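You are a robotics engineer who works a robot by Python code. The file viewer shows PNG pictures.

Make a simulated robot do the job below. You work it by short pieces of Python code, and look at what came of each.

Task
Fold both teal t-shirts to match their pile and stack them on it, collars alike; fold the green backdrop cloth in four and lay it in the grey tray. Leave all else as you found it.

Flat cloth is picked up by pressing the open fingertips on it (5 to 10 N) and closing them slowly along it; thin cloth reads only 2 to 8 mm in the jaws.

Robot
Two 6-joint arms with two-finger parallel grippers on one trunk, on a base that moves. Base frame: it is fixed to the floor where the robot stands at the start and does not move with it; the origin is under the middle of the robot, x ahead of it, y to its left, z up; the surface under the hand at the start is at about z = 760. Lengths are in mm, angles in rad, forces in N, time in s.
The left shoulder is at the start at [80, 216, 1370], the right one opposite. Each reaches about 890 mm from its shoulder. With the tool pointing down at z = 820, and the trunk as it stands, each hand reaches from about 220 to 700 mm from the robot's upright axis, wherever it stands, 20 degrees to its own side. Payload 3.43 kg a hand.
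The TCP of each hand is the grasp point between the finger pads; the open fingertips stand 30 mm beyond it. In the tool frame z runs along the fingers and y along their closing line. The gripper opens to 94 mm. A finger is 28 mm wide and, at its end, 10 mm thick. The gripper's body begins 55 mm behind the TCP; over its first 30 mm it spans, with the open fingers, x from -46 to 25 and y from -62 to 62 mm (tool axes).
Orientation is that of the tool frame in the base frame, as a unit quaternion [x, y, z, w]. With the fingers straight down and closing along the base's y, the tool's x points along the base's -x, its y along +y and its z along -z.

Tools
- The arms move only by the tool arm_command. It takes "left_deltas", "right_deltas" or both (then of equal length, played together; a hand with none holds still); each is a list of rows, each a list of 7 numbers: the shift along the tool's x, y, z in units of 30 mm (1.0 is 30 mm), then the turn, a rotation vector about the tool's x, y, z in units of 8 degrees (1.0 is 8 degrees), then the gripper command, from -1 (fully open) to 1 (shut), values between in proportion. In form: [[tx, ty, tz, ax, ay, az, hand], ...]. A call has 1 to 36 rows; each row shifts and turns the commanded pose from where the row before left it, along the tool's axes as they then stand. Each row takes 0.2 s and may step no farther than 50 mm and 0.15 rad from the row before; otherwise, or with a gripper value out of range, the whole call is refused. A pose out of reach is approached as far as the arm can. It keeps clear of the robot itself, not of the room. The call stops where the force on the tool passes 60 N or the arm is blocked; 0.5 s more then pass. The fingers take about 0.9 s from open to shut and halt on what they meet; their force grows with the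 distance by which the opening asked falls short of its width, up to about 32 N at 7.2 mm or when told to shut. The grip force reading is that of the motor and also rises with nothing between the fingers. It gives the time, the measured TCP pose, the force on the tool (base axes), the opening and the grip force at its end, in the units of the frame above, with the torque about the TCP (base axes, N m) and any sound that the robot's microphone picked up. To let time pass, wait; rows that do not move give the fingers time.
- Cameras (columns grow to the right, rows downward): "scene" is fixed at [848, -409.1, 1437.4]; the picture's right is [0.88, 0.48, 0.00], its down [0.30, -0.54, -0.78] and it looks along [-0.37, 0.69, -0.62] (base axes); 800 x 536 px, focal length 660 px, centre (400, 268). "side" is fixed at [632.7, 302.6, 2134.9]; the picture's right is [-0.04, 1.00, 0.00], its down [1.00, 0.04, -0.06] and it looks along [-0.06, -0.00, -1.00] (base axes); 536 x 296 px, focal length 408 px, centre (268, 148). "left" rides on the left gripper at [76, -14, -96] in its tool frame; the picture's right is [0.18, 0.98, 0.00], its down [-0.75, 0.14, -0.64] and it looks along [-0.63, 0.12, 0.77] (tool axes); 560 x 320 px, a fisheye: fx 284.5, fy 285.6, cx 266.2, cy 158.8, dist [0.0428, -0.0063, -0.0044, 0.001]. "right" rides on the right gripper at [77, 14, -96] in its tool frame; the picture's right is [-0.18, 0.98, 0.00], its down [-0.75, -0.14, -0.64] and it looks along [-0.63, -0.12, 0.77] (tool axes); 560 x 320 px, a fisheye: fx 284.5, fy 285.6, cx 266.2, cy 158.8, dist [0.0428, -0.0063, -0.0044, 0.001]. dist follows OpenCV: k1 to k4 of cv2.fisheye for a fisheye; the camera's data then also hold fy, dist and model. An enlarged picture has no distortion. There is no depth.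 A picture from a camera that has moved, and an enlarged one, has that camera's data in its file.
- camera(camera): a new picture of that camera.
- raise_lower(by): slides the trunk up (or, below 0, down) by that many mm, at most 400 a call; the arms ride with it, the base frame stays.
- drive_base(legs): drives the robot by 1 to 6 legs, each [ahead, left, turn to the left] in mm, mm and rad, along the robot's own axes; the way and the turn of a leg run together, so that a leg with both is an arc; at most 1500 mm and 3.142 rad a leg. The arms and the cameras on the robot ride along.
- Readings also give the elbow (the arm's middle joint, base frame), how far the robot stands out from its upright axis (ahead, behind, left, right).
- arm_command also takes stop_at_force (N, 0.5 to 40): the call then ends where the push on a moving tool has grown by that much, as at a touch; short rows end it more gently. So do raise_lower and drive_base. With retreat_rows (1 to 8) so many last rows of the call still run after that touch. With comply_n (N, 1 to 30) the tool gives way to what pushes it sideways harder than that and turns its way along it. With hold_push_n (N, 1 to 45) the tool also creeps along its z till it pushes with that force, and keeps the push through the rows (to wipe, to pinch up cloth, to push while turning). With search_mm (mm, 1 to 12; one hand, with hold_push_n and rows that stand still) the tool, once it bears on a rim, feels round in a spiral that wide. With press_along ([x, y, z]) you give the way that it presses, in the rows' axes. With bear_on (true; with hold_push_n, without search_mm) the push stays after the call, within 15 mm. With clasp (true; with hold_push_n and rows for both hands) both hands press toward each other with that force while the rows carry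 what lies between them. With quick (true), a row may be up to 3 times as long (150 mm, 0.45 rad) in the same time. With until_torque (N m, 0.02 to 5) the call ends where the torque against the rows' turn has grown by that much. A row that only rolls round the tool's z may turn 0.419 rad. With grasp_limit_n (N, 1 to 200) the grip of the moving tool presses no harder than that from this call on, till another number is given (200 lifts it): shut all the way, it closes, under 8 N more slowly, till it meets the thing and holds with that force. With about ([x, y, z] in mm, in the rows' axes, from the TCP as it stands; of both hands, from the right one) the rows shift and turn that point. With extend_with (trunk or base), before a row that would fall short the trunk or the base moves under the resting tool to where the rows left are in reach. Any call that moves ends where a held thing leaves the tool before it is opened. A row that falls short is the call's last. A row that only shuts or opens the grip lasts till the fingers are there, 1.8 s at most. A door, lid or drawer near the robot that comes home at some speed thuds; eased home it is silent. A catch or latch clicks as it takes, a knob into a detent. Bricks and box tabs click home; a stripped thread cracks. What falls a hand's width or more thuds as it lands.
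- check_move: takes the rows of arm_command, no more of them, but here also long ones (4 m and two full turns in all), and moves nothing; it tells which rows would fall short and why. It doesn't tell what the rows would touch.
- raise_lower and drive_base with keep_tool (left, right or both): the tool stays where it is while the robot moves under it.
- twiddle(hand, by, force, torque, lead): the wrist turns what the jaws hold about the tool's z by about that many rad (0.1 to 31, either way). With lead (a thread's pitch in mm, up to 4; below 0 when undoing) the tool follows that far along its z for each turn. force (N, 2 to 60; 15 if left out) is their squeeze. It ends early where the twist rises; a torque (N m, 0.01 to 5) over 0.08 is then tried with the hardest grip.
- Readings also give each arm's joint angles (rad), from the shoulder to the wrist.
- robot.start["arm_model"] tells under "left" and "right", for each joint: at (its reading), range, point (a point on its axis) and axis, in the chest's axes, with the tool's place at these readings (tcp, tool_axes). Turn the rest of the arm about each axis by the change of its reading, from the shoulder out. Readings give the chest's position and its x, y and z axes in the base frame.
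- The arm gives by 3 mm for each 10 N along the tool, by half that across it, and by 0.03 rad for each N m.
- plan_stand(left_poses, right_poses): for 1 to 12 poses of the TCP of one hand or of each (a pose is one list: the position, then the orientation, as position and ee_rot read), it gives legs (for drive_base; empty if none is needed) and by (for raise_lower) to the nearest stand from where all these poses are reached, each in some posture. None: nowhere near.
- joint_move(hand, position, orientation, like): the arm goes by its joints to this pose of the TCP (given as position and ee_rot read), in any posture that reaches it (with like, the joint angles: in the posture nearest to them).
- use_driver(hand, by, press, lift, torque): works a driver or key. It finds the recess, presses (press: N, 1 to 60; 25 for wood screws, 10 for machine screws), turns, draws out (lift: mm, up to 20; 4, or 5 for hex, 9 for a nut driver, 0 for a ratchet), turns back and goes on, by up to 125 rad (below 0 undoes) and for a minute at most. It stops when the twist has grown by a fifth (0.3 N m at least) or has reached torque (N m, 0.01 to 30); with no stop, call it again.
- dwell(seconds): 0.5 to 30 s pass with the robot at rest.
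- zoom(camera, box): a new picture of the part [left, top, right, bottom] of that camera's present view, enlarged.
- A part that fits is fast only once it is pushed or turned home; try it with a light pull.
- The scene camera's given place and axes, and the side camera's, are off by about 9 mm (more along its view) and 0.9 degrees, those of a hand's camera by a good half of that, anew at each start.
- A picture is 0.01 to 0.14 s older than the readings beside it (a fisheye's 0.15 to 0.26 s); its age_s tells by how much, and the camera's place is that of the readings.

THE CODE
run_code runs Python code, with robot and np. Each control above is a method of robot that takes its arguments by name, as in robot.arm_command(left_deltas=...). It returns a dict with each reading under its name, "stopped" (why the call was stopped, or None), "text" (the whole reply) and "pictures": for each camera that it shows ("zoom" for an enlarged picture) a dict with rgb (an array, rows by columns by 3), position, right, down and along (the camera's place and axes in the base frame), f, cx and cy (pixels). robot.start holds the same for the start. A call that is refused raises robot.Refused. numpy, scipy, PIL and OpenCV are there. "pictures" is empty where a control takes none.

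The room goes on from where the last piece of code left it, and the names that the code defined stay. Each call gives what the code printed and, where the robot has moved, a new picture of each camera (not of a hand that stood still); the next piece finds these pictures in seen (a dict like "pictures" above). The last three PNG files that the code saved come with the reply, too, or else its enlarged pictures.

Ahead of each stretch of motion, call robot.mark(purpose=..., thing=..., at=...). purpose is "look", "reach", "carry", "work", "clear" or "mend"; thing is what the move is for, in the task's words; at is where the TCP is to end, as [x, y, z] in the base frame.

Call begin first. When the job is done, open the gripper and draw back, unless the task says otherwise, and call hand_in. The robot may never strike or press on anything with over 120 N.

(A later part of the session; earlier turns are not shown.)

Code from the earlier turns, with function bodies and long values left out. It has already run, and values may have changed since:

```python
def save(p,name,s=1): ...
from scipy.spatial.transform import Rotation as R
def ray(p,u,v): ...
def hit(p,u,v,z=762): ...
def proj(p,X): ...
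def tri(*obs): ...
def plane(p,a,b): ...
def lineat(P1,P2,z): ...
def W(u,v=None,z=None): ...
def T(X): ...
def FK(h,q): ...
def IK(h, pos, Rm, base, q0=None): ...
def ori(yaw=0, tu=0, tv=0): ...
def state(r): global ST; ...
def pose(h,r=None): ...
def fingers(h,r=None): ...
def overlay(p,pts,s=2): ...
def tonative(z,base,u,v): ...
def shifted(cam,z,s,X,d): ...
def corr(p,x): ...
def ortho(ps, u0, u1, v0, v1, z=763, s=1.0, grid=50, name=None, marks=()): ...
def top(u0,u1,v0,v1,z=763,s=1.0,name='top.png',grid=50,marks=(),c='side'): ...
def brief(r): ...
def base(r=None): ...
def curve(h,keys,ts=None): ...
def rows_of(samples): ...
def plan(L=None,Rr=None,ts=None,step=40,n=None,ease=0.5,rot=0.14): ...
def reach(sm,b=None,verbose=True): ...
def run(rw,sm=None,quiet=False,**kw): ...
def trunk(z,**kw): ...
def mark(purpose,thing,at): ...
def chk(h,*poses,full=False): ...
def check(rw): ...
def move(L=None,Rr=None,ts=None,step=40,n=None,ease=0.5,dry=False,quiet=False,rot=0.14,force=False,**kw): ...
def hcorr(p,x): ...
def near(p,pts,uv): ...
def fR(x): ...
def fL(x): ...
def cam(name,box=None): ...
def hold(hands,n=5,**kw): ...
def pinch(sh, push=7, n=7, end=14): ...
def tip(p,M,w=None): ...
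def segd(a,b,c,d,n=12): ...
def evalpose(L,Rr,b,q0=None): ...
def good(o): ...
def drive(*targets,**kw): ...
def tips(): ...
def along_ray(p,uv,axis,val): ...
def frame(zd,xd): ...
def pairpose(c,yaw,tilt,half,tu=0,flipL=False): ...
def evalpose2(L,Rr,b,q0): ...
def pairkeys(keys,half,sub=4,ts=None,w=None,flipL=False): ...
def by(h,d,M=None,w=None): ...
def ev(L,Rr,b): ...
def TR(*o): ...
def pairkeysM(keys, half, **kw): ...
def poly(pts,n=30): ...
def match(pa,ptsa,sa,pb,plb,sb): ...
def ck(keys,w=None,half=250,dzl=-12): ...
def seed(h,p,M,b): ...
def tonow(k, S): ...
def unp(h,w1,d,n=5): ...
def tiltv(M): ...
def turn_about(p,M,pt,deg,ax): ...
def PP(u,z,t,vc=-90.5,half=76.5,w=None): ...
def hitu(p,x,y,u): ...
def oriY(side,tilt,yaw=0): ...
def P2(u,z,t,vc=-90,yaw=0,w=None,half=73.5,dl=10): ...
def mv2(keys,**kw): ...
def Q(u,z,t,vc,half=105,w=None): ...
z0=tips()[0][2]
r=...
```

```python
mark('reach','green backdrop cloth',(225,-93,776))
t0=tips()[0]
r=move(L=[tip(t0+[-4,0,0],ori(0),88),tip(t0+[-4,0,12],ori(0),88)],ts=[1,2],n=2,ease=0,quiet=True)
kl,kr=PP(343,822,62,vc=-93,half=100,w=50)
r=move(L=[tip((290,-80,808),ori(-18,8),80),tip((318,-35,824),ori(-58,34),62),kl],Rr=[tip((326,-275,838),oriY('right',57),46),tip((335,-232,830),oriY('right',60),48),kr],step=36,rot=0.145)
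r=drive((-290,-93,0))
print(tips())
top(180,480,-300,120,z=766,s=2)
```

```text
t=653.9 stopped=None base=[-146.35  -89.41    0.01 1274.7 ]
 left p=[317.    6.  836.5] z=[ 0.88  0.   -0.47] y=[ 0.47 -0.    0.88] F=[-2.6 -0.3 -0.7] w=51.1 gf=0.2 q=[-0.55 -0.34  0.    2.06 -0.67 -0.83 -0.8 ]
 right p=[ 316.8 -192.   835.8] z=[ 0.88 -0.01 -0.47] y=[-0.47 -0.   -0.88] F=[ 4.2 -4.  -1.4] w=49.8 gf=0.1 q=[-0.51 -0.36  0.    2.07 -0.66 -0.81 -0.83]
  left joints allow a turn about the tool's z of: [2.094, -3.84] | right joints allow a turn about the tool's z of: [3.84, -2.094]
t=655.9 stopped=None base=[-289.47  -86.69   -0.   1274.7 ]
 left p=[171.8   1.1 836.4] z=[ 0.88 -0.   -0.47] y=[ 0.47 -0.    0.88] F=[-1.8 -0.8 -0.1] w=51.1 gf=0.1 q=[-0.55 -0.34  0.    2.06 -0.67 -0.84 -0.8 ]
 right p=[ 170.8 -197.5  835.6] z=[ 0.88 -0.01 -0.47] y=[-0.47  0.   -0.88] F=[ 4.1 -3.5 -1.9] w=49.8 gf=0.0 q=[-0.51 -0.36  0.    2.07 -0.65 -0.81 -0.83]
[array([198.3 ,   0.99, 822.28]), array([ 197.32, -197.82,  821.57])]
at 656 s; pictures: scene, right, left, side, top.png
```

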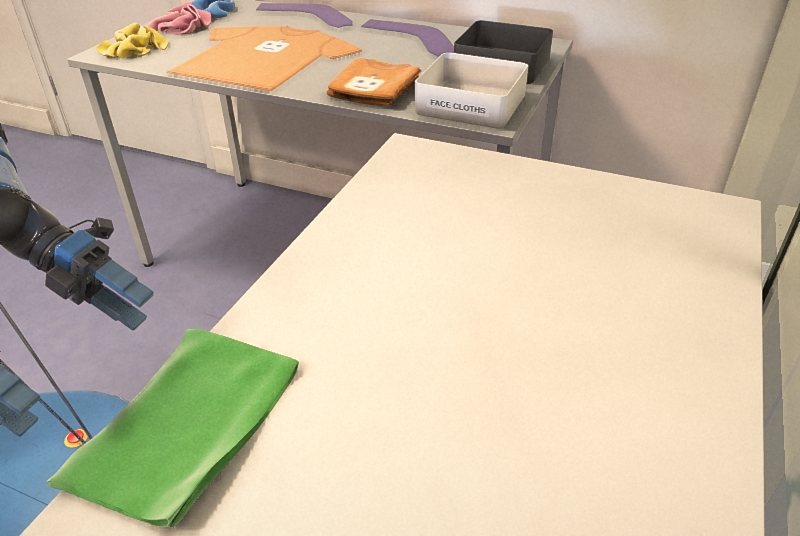

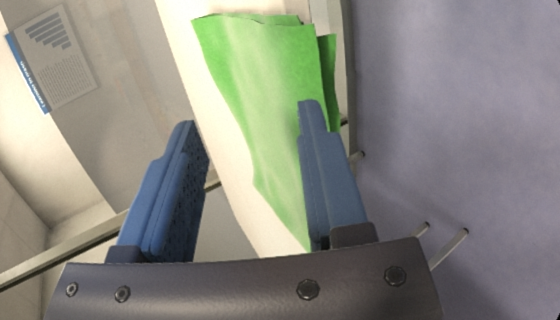

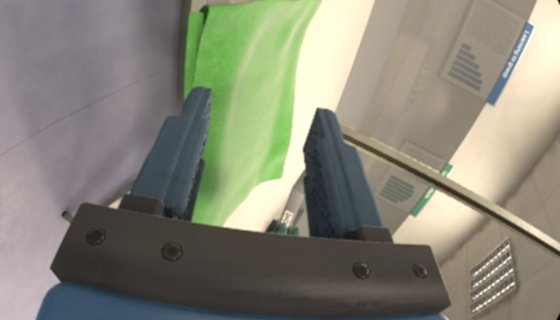

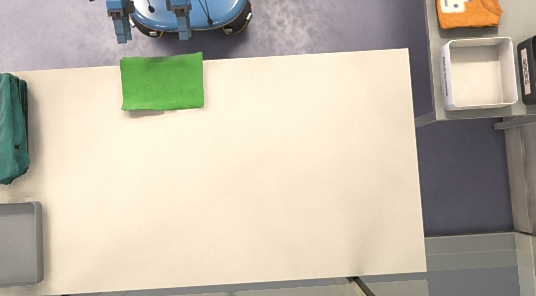

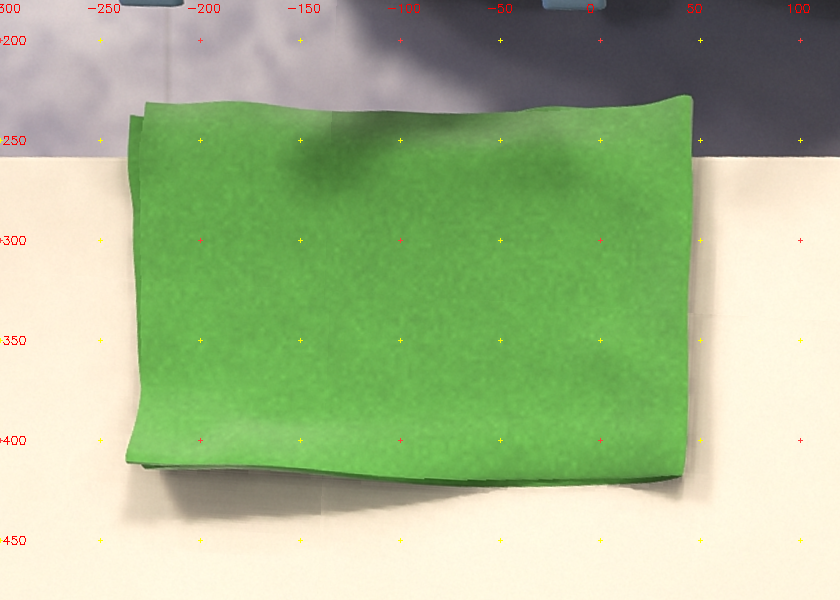

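```python
pl=cam('left'); pr=cam('right')
k1=PP(196,785,70,vc=-93,half=100,w=60); k2=PP(208,754,78,vc=-93,half=100,w=68)
r=move(L=[k1[0],k2[0]],Rr=[k1[1],k2[1]],n=6)
pl2=cam('left'); pr2=cam('right'); save(pl2,'l.png',2); save(pr2,'r.png',2)
print(tips())
```

```text
t=658.4 stopped=None base=[-289.26  -86.61   -0.   1274.7 ]
 left p=[178.2   6.3 759.7] z=[ 0.98  0.   -0.21] y=[ 0.21 -0.    0.98] F=[-2.1 -0.1 -0.3] w=69.0 gf=0.1 q=[-0.57 -0.31  0.    1.63 -1.58 -0.56  0.14]
 right p=[ 177.9 -193.3  759.8] z=[ 0.98  0.   -0.21] y=[-0.21  0.   -0.98] F=[ 5.  -5.9 -1.6] w=69.0 gf=0.0 q=[-0.54 -0.32  0.    1.63 -1.61 -0.52  0.16]
  left joints allow a turn about the tool's z of: [3.142, -2.793] | right joints allow a turn about the tool's z of: [2.793, -3.142]
[array([207.5 ,   6.41, 753.4 ]), array([ 207.29, -193.23,  753.62])]
at 658 s; pictures: scene, right, left, side, l.png, r.png
```

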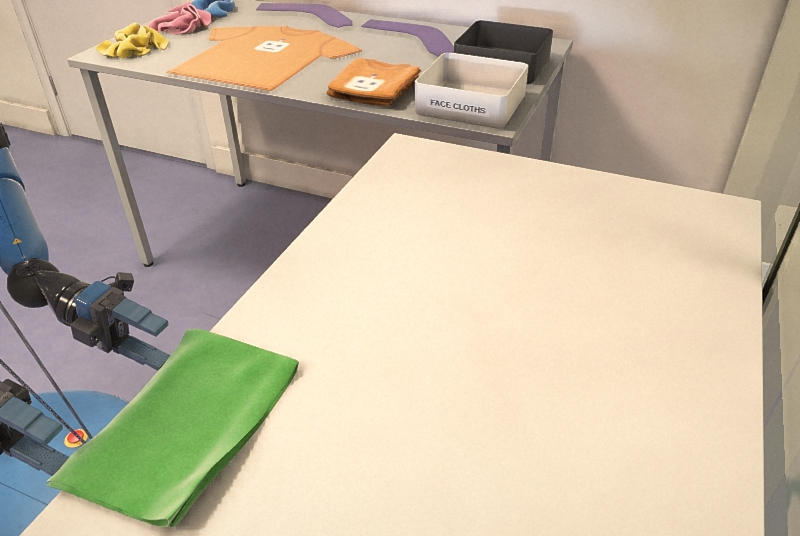

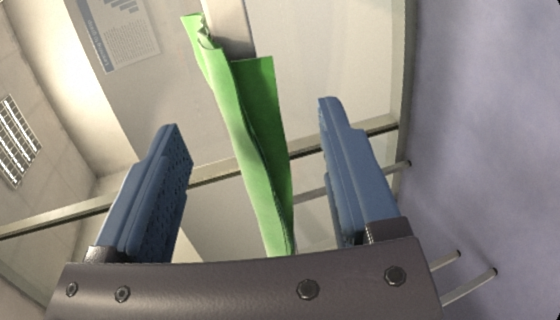

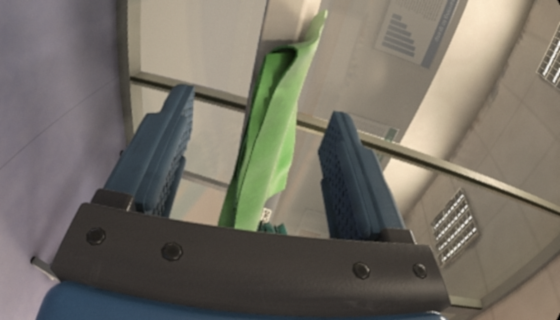

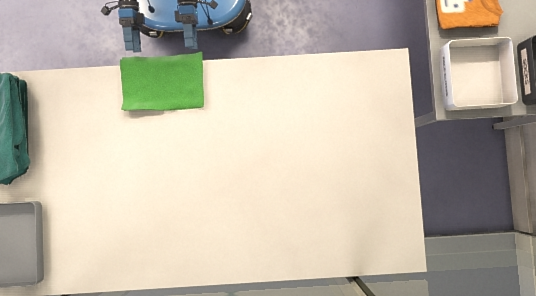

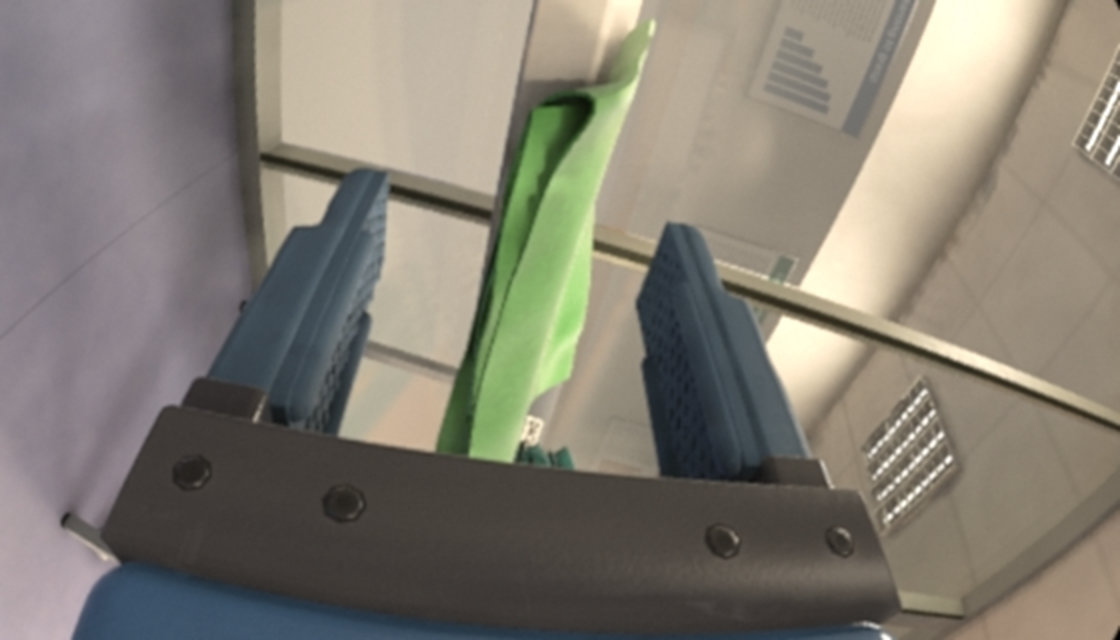

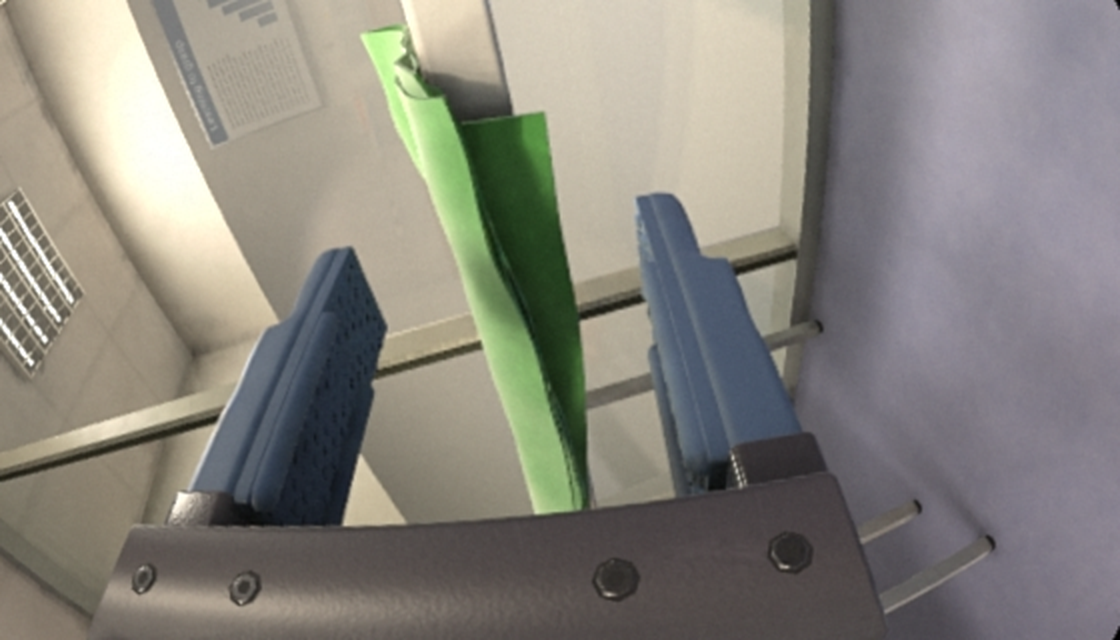

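```python
save(pl,'l.png',2); save(pr,'r.png',2)
print('right bottom corner',TR((pr,336,34),(pr2,272.5,56)))
print('right top corner',TR((pr,315.5,24),(pr2,221,48)))
print('left bottom',TR((pl,189.5,11),(pl2,266,54)))
for (x,y) in [(545,112),(558,200),(575,300),(585,400),(462,122)]:
    print('R',x,y,[hitu(pr2,x/2,y/2,u) for u in (236,244,252)])
for (x,y) in [(532,108),(505,200),(482,300),(460,380),(590,100)]:
    print('L',x,y,[hitu(pl2,x/2,y/2,u) for u in (228,236,244,252)])
z2=cam('right',[170,0,330,160]); save(z2,'zr.png',1.3)
```

```text
right bottom corner (array([ 239.5, -216.7,  730.2]), [0.1, 0.1])
right top corner (array([ 225.7, -231.7,  756.2]), [0.5, 0.5])
left bottom (array([225.7,  35.6, 746.8]), [1.1, 1.1])
R 545 112 [array([ 236. , -217.9,  730.8]), array([ 244. , -215.2,  729.4]), array([ 252. , -212.4,  728.1])]
R 558 200 [array([ 236. , -190.8,  731.8]), array([ 244. , -186.6,  730.5]), array([ 252. , -182.4,  729.3])]
R 575 300 [array([ 236. , -153.5,  732.3]), array([ 244. , -147.2,  731.1]), array([ 252. , -141. ,  729.8])]
R 585 400 [array([ 236. , -105.3,  735.4]), array([244. , -96.4, 734.3]), array([252. , -87.5, 733.2])]
R 462 122 [array([ 236. , -221.1,  753. ]), array([ 244. , -218.5,  752.9]), array([ 252. , -216. ,  752.7])]
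L 532 108 [array([228. ,  33.6, 746.3]), array([236. ,  30.9, 745.1]), array([244. ,  28.1, 743.9]), array([252. ,  25.3, 742.8])]
L 505 200 [array([228. ,   4.6, 743.6]), array([236. ,   0.3, 742.3]), array([244. ,  -4.1, 741. ]), array([252. ,  -8.5, 739.6])]
L 482 300 [array([228. , -33.3, 741.8]), array([236. , -39.8, 740.4]), array([244. , -46.3, 738.9]), array([252. , -52.8, 737.5])]
L 460 380 [array([228. , -73.3, 738.3]), array([236. , -81.9, 736.7]), array([244. , -90.6, 735. ]), array([252. , -99.3, 733.4])]
L 590 100 [array([228. ,  39.6, 760.7]), array([236. ,  37.2, 760.3]), array([244. ,  34.8, 759.9]), array([252. ,  32.4, 759.5])]
at 658 s; pictures: l.png, r.png, zr.png
```

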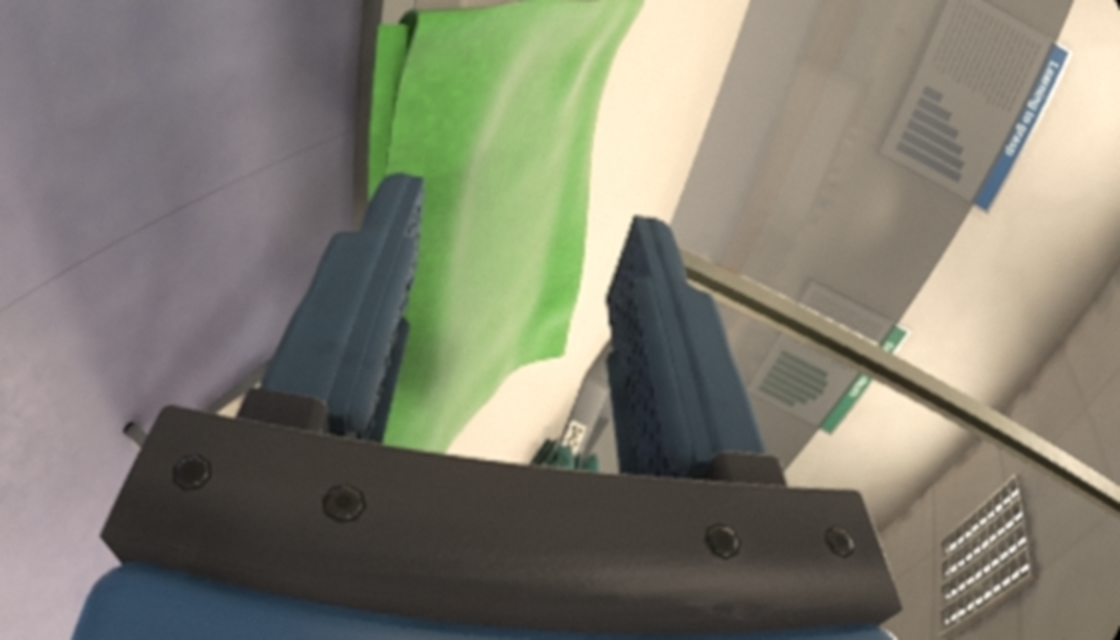

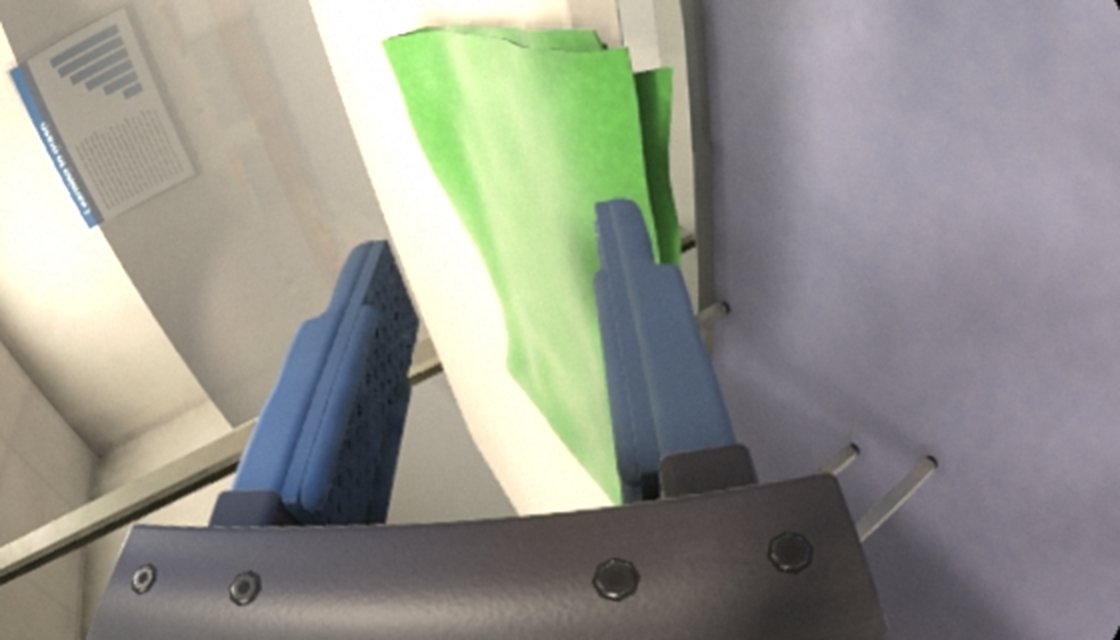

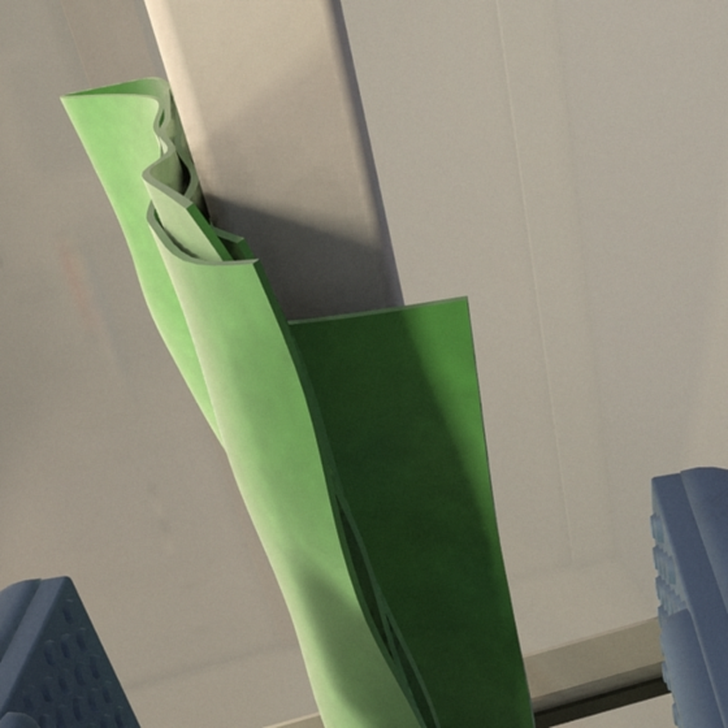

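```python
Ml=oriY('left',78); Mr=oriY('right',78)
Lk=[tip((238,7,753),Ml,68),tip((256,7,755),Ml,68),tip((256,7,761),Ml,68),tip((255,7,763),Ml,60),tip((253.5,7,765),oriY('left',76),44),tip((252,7,765),oriY('left',72),22)]
Rk=[tip((243,-192,752),Mr,68),tip((268,-192,753),Mr,68),tip((264.5,-192,761),Mr,68),tip((256,-192,764),Mr,60),tip((253.5,-192,765.5),oriY('right',76),44),tip((252,-192,765),oriY('right',72),22)]
r=move(L=Lk,Rr=Rk,ts=[2,4,6,8,10,13],n=13,ease=0.1)
print(tips())
z1=cam('left',[190,10,340,200]); z2=cam('right',[170,10,330,220]); save(z1,'zl.png',1.2); save(z2,'zr.png',1.2)
top(180,480,-300,120,z=766,s=2)
```

```text
t=661.5 stopped=None base=[-289.26  -86.61   -0.   1274.7 ]
 left p=[222.9   6.6 774.4] z=[ 0.95 -0.01 -0.31] y=[0.31 0.   0.95] F=[-2.2 -0.4 -0.5] w=22.0 gf=0.1 q=[-0.46 -0.23  0.    1.68 -1.12 -0.48 -0.34]
 right p=[ 223.2 -191.9  774.3] z=[ 0.95 -0.   -0.31] y=[-0.31 -0.   -0.95] F=[ 3.8 -3.  -1.5] w=22.0 gf=0.4 q=[-0.45 -0.23  0.    1.68 -1.12 -0.48 -0.35]
  left joints allow a turn about the tool's z of: [2.618, -3.316] | right joints allow a turn about the tool's z of: [3.316, -2.618]
[array([251.45,   6.47, 765.14]), array([ 251.74, -191.95,  765.05])]
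at 661 s; pictures: scene, right, left, side, zl.png, zr.png, top.png
```

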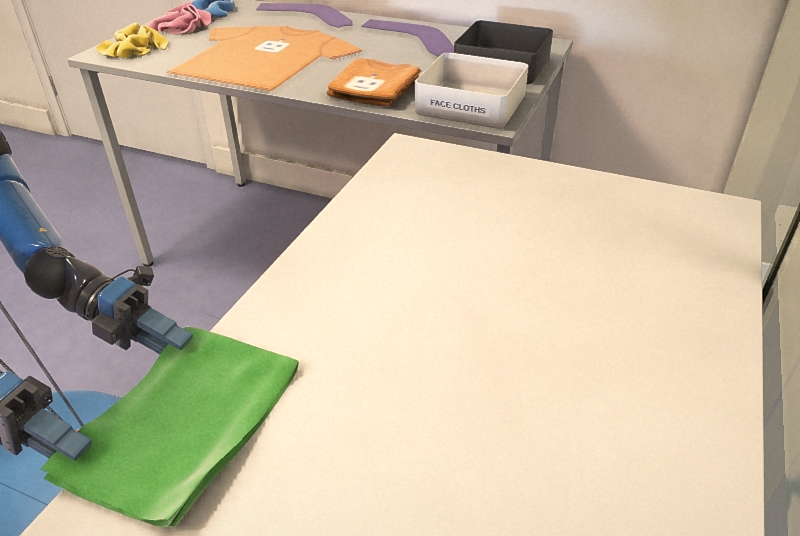

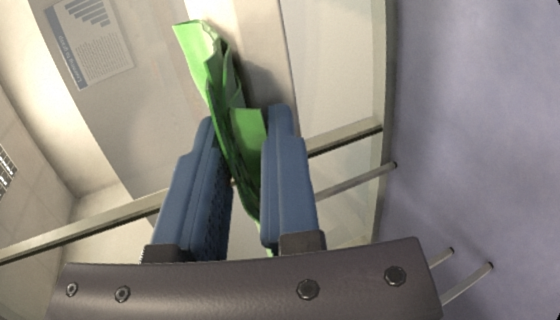

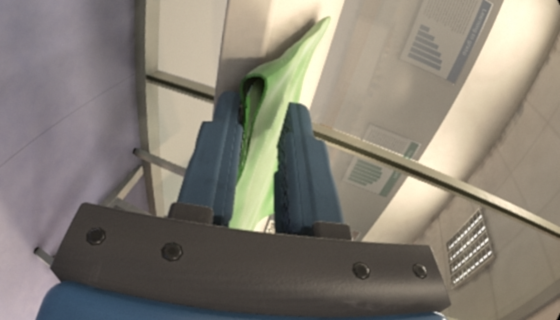

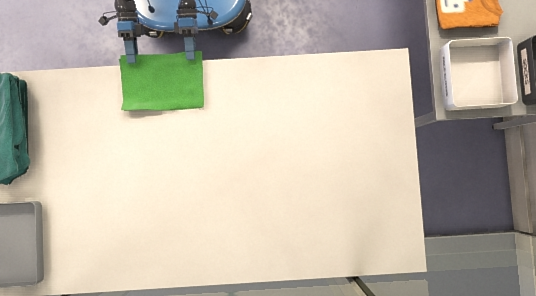

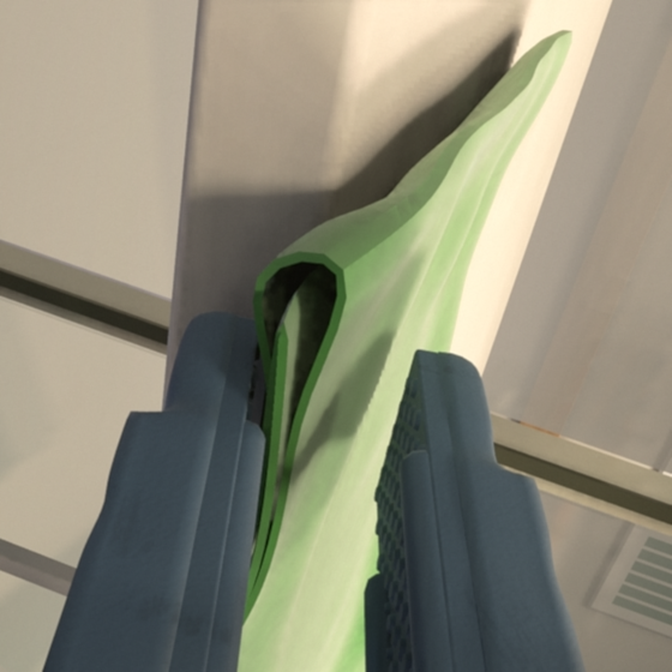

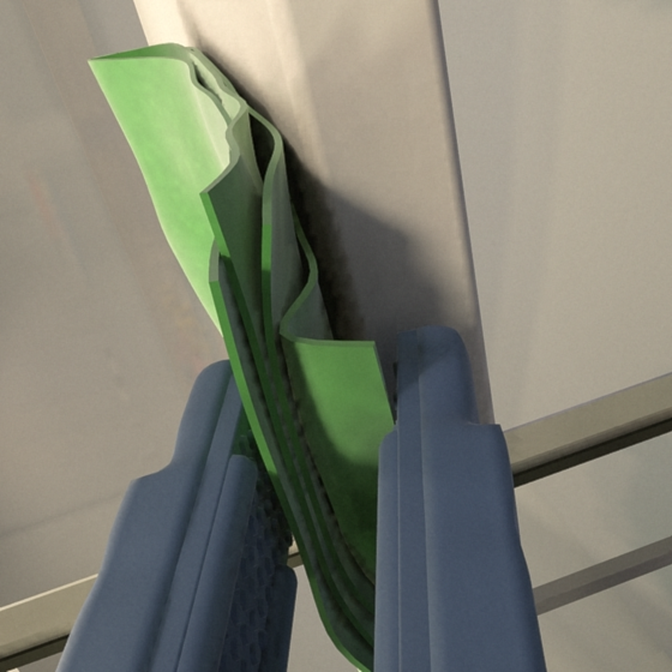

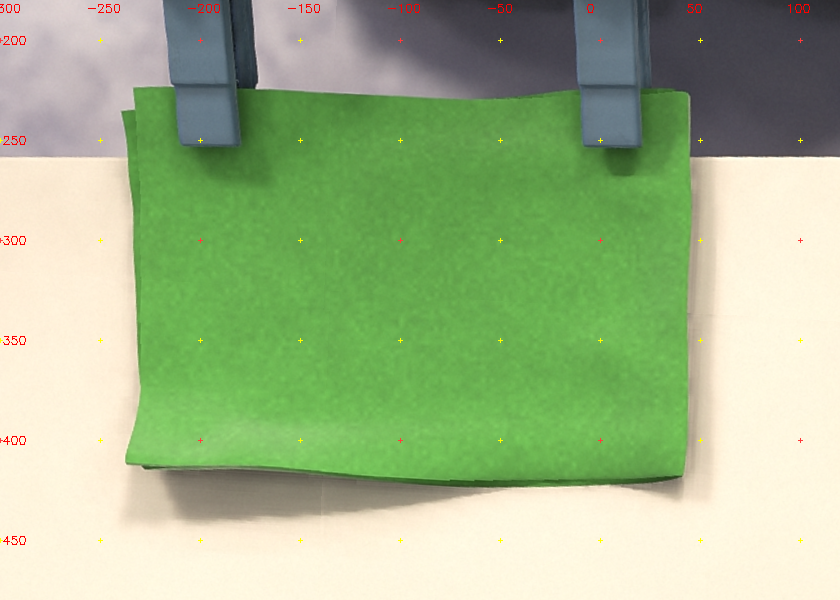

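```python
Lk=[tip((251,6.5,765),oriY('left',72),20),tip((249,6.5,765),oriY('left',72),0)]
Rk=[tip((245,-192,765.5),oriY('right',74),20),tip((245,-192,766),oriY('right',72),0)]
r=move(L=Lk,Rr=Rk,ts=[2,4],n=4,ease=0,quiet=True)
r=state(robot.arm_command(left_deltas=[[0,0,0,0,0,0,1]]*2,right_deltas=[[0,0,0,0,0,0,1]]*2)); brief(r)
print(tips())
z1=cam('left',[190,10,340,200]); z2=cam('right',[170,10,330,220]); save(z1,'zl.png',1.2); save(z2,'zr.png',1.2)
top(180,480,-300,120,z=766,s=2)
```

```text
t=663.3 stopped=None base=[-289.26  -86.61   -0.   1274.7 ]
 left p=[220.7   7.4 774.4] z=[ 0.95  0.   -0.31] y=[0.31 0.   0.95] F=[-2.2  0.  -1. ] w=6.5 gf=20.0 q=[-0.47 -0.23  0.    1.68 -1.13 -0.5  -0.33]
 right p=[ 216.5 -191.6  775.3] z=[ 0.95 -0.   -0.31] y=[-0.31 -0.   -0.95] F=[ 3.  -2.6 -0.7] w=12.9 gf=32.3 q=[-0.46 -0.25  0.    1.7  -1.13 -0.49 -0.34]
  left joints allow a turn about the tool's z of: [2.618, -3.316] | right joints allow a turn about the tool's z of: [3.316, -2.618]
[array([249.23,   7.55, 765.17]), array([ 245.02, -191.67,  766.01])]
at 663 s; pictures: scene, right, left, side, zl.png, zr.png, top.png
```

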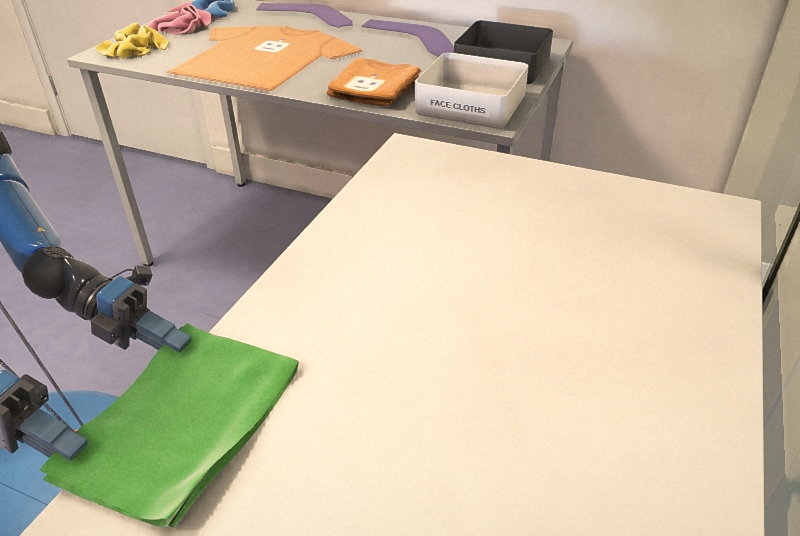

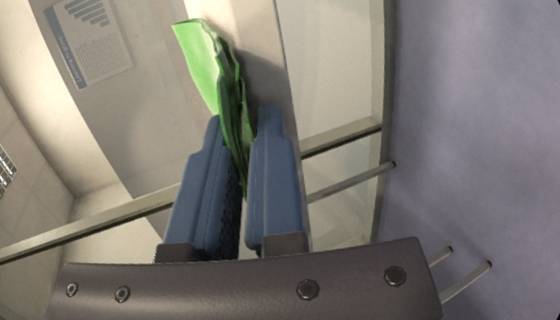

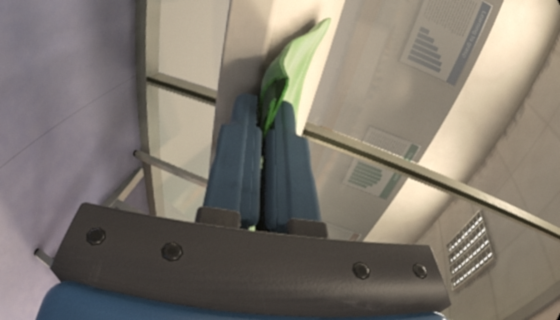

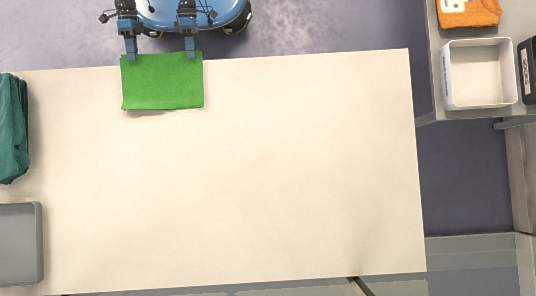

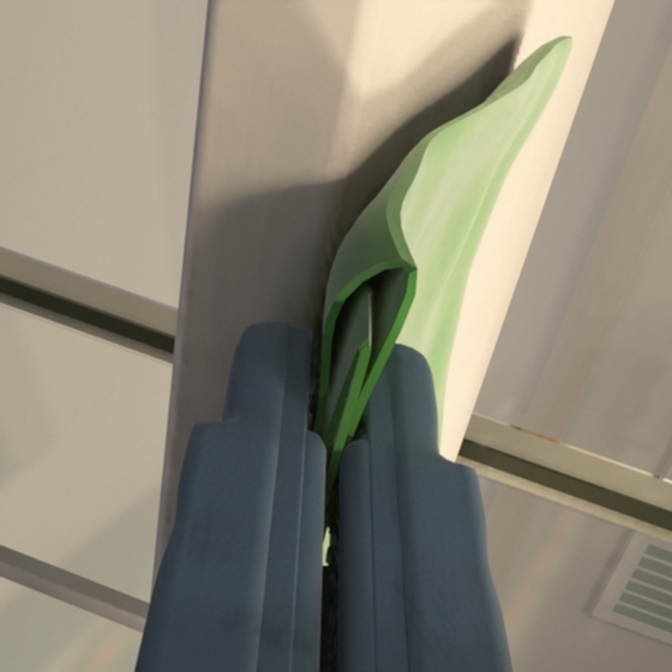

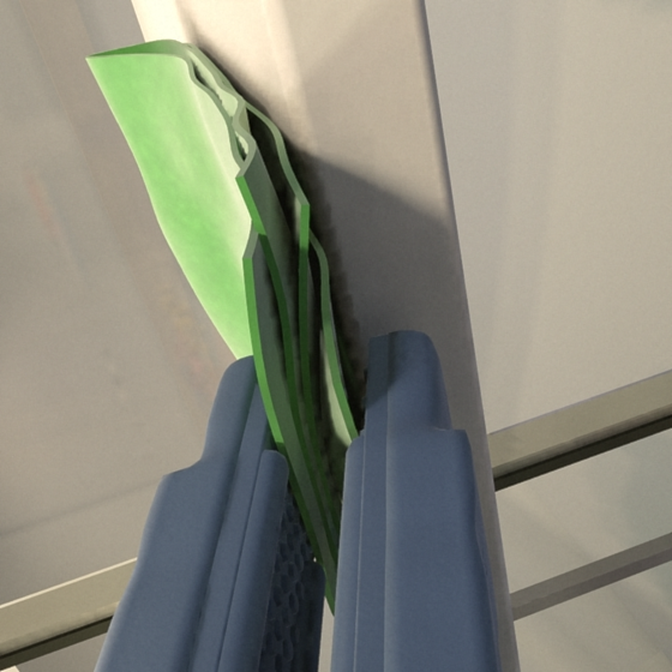

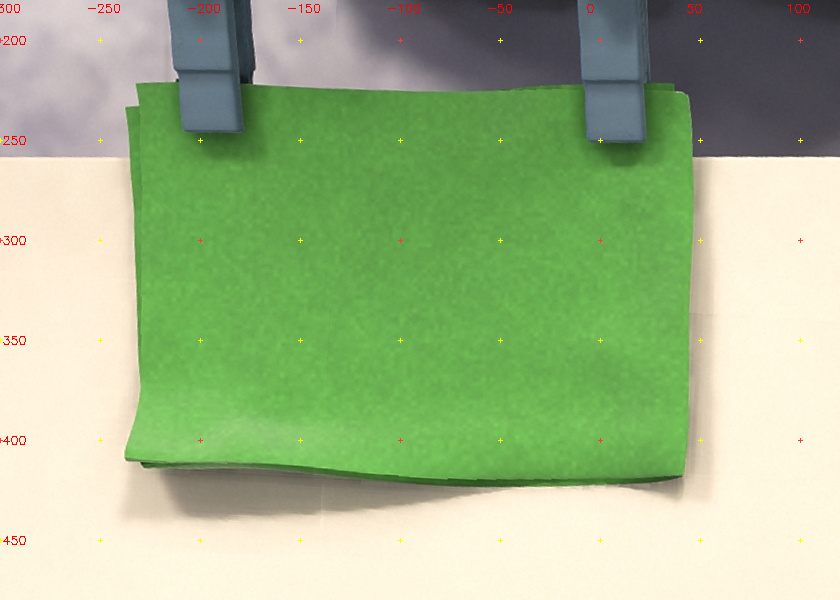

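```python
top(560,1020,-720,-440,z=806,s=2.2)
save(cam('side',[0,150,140,296]),'d.png',1.6)
for S in [(55,-600,0,1275),(55,-600,0,1330),(45,-590,-0.12,1275),(45,-590,-0.12,1330),(45,-590,-0.12,1380),(40,-580,-0.2,1330)]:
    print(S)
    for (u,z,t) in [(860,1050,60),(925,950,60),(925,925,55),(850,850,45),(778,787,35),(730,860,35)]:
        L_,R_=PP(u,z,t,vc=-681,half=99.5); print('  ',u,z,t,ev(L_,R_,np.array(S,float)))
```

```text
(55, -600, 0, 1275)
   860 1050 60 (True, {'left': (0, 138, 298, 1030), 'right': (0, 138, 298, 1007)})
   925 950 60 (True, {'left': (0, 138, 298, 1067), 'right': (0, 138, 298, 1031)})
   925 925 55 (True, {'left': (0, 138, 298, 1085), 'right': (0, 138, 298, 1042)})
   850 850 45 (True, {'left': (0, 138, 298, 1024), 'right': (0, 138, 298, 994)})
   778 787 35 (True, {'left': (0, 135, 298, 989), 'right': (0, 137, 298, 965)})
   730 860 35 (True, {'left': (0, 132, 295, 966), 'right': (0, 135, 298, 948)})
(55, -600, 0, 1330)
   860 1050 60 (True, {'left': (0, 140, 298, 1069), 'right': (0, 140, 298, 1046)})
   925 950 60 (True, {'left': (0, 140, 298, 1132), 'right': (0, 140, 298, 1084)})
   925 925 55 (True, {'left': (1, 140, 298, 1186), 'right': (0, 140, 298, 1099)})
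   850 850 45 (True, {'left': (0, 140, 298, 1087), 'right': (0, 140, 298, 1050)})
   778 787 35 (True, {'left': (0, 140, 298, 1051), 'right': (0, 140, 298, 1021)})
   730 860 35 (True, {'left': (0, 140, 295, 1015), 'right': (0, 140, 297, 997)})
(45, -590, -0.12, 1275)
   860 1050 60 (True, {'left': (0, 138, 298, 1020), 'right': (0, 138, 298, 1031)})
   925 950 60 (True, {'left': (0, 138, 298, 1048), 'right': (0, 138, 298, 1075)})
   925 925 55 (True, {'left': (0, 138, 298, 1061), 'right': (0, 138, 298, 1096)})
   850 850 45 (True, {'left': (0, 138, 298, 1009), 'right': (0, 138, 298, 1027)})
   778 787 35 (True, {'left': (0, 136, 298, 978), 'right': (0, 138, 298, 990)})
   730 860 35 (True, {'left': (0, 133, 297, 959), 'right': (0, 136, 298, 965)})
(45, -590, -0.12, 1330)
   860 1050 60 (True, {'left': (0, 140, 298, 1058), 'right': (0, 140, 298, 1070)})
   925 950 60 (True, {'left': (0, 140, 298, 1105), 'right': (0, 140, 298, 1146)})
   925 925 55 (False, {'left': (0, 140, 298, 1126), 'right': (6, 140, 298, 1187)})
   850 850 45 (True, {'left': (0, 140, 298, 1068), 'right': (0, 140, 298, 1092)})
   778 787 35 (True, {'left': (0, 140, 298, 1037), 'right': (0, 140, 298, 1051)})
   730 860 35 (True, {'left': (0, 140, 296, 1008), 'right': (0, 140, 298, 1014)})
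(45, -590, -0.12, 1380)
   860 1050 60 (True, {'left': (0, 158, 298, 1098), 'right': (0, 158, 298, 1110)})
   925 950 60 (False, {'left': (0, 158, 298, 1182), 'right': (14, 158, 298, 1217)})
   925 925 55 (False, {'left': (9, 158, 298, 1211), 'right': (27, 158, 298, 1214)})
   850 850 45 (False, {'left': (0, 158, 298, 1140), 'right': (6, 158, 298, 1187)})
   778 787 35 (True, {'left': (0, 158, 298, 1102), 'right': (0, 158, 298, 1128)})
   730 860 35 (True, {'left': (0, 153, 296, 1056), 'right': (0, 155, 298, 1063)})
(40, -580, -0.2, 1330)
   860 1050 60 (True, {'left': (0, 140, 298, 1052), 'right': (0, 140, 298, 1088)})
   925 950 60 (False, {'left': (0, 140, 298, 1092), 'right': (14, 140, 298, 1192)})
   925 925 55 (False, {'left': (0, 140, 298, 1108), 'right': (27, 140, 298, 1189)})
   850 850 45 (True, {'left': (0, 140, 298, 1058), 'right': (1, 140, 298, 1163)})
   778 787 35 (True, {'left': (0, 140, 298, 1029), 'right': (0, 140, 298, 1080)})
   730 860 35 (True, {'left': (0, 140, 297, 1003), 'right': (0, 140, 298, 1027)})
at 663 s; pictures: top.png, d.png
```

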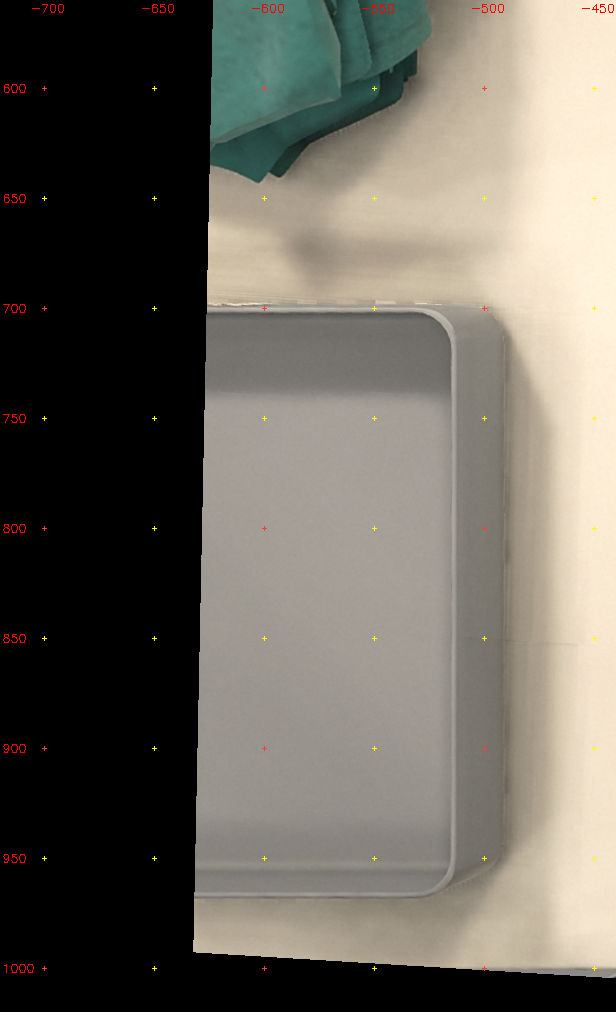

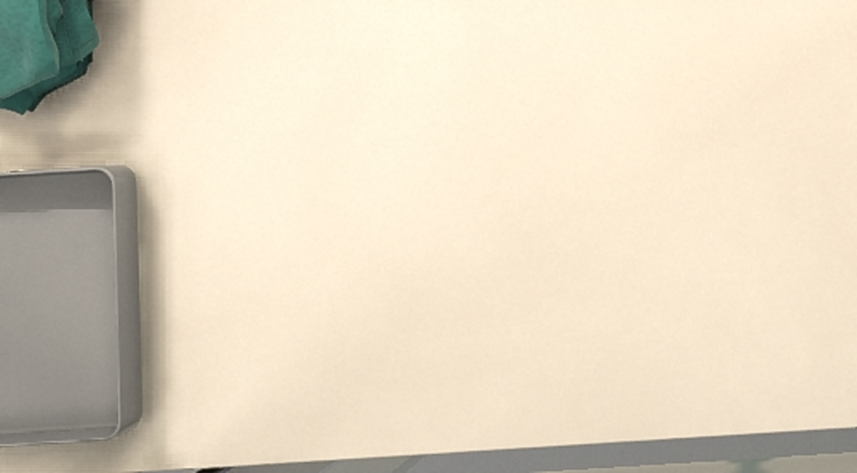

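```python
def P3(u,z,t,vc=-92,w=None,half=99.6,dl=3,yaw=0):
    Rz=R.from_euler('z',yaw,degrees=True).as_matrix()
    Ml=oriY('left',t,yaw); Mr=oriY('right',t,yaw); c=np.array([u,vc,z],float)
    return tip(c+Rz@[0,half,0]+0.5*dl*Ml[:,2],Ml,w), tip(c-Rz@[0,half,0]-0.5*dl*Mr[:,2],Mr,w)
def mv3(keys,**kw):
    ks=[P3(*k) if isinstance(k,tuple) else P3(**k) for k in keys]
    return move(L=[k[0] for k in ks],Rr=[k[1] for k in ks],**kw)
mark('carry','green backdrop cloth',(760,-682,812))
r=mv3([(256,850,68,-92),(292,945,64,-100),(390,1010,62,-135),(515,1030,60,-178)],step=38)
print(tips())
save(cam('scene',[0,150,560,536]),'s.png',1.1)
```

```text
t=667.3 stopped=None base=[-289.26  -86.61   -0.   1274.7 ]
 left p=[ 489.5  -80.5 1044.4] z=[ 0.87  0.   -0.49] y=[ 0.49 -0.    0.87] F=[-1.8 -0.8 -0.7] w=6.5 gf=19.7 q=[-0.38  0.71  0.    1.37 -0.37 -1.09 -1.2 ]
 right p=[ 487.9 -279.1 1045.2] z=[ 0.87  0.   -0.5 ] y=[-0.5  -0.   -0.87] F=[ 3.3 -4.  -1.6] w=12.7 gf=32.6 q=[-0.05  0.61  0.    1.56 -0.04 -1.12 -1.53]
  left joints allow a turn about the tool's z of: [1.745, -4.189] | right joints allow a turn about the tool's z of: [4.538, -1.396]
[array([ 515.55,  -80.38, 1029.57]), array([ 513.98, -278.95, 1030.31])]
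at 668 s; pictures: scene, right, left, side, s.png
```

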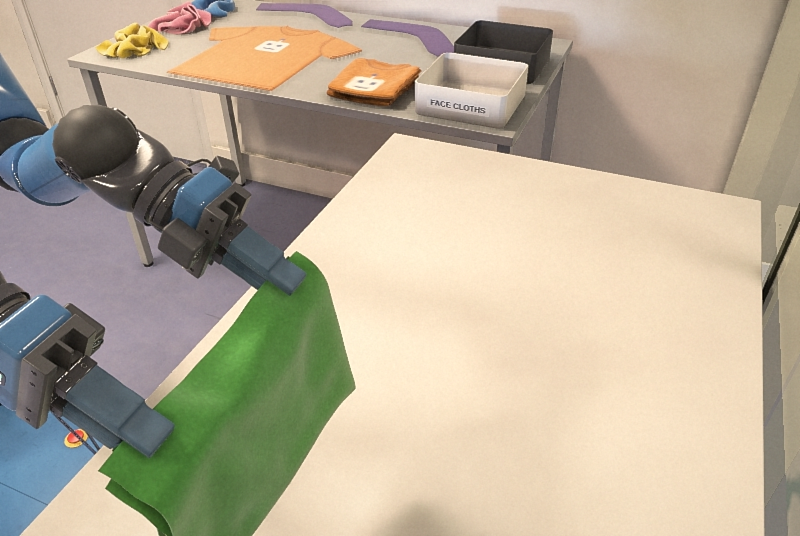

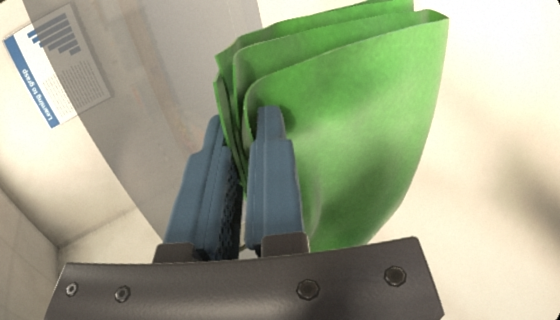

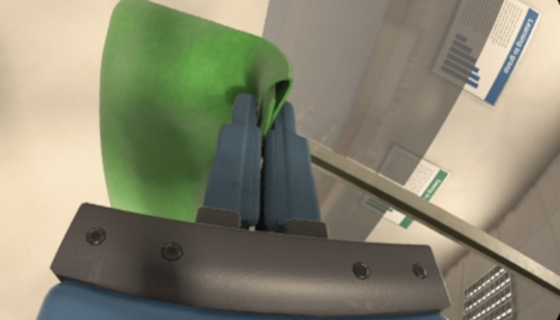

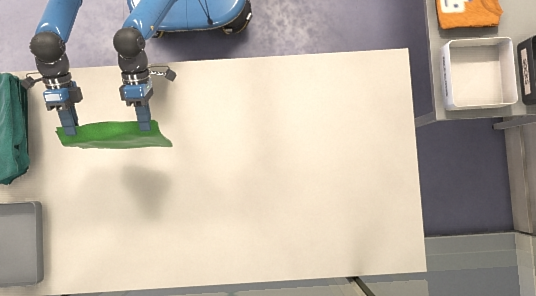

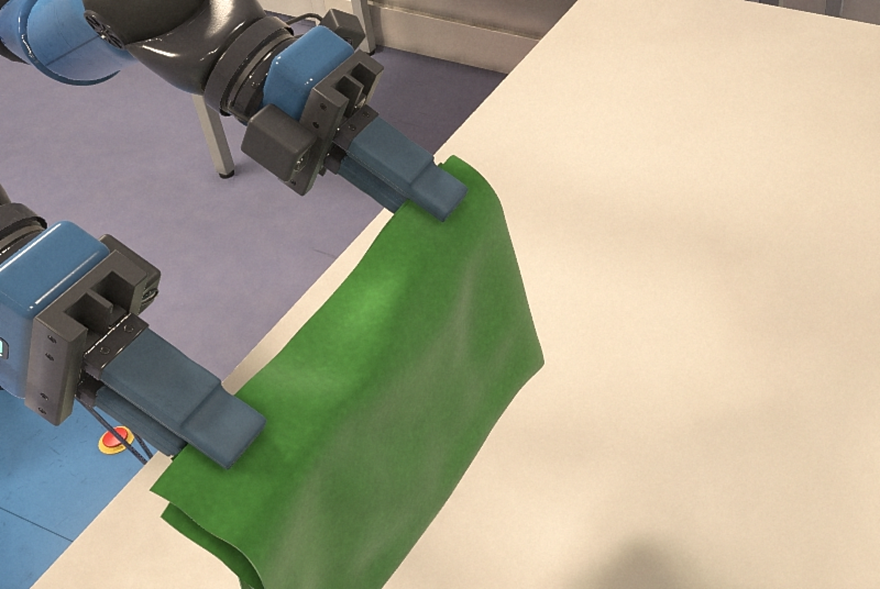

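```python
ps=cam('scene'); pd=cam('side')
print('bottom-left',TR((ps,355,388),(pd,172,147)))
r=drive((55,-588,0))
print(tips())
pl=cam('left'); pr=cam('right'); save(pl,'l.png',2); save(pr,'r.png',2)
```

```text
bottom-left (array([555.1, -47.9, 871.2]), [0.0, 0.0])
t=673.5 stopped=None base=[  66.17 -598.35    0.01 1274.7 ]
 left p=[ 843.8 -576.8 1044.5] z=[ 0.87  0.01 -0.49] y=[0.49 0.   0.87] F=[-0.8  0.1 -0.7] w=6.5 gf=19.6 q=[-0.38  0.71  0.    1.37 -0.37 -1.09 -1.2 ]
 right p=[ 844.1 -775.5 1045.9] z=[ 0.87  0.02 -0.5 ] y=[-0.5   0.   -0.87] F=[ 4.3 -3.4  0. ] w=12.7 gf=31.9 q=[-0.05  0.61  0.    1.56 -0.04 -1.13 -1.52]
[array([ 869.88, -576.53, 1029.67]), array([ 870.05, -775.06, 1030.91])]
at 675 s; pictures: scene, right, left, side, l.png, r.png
```

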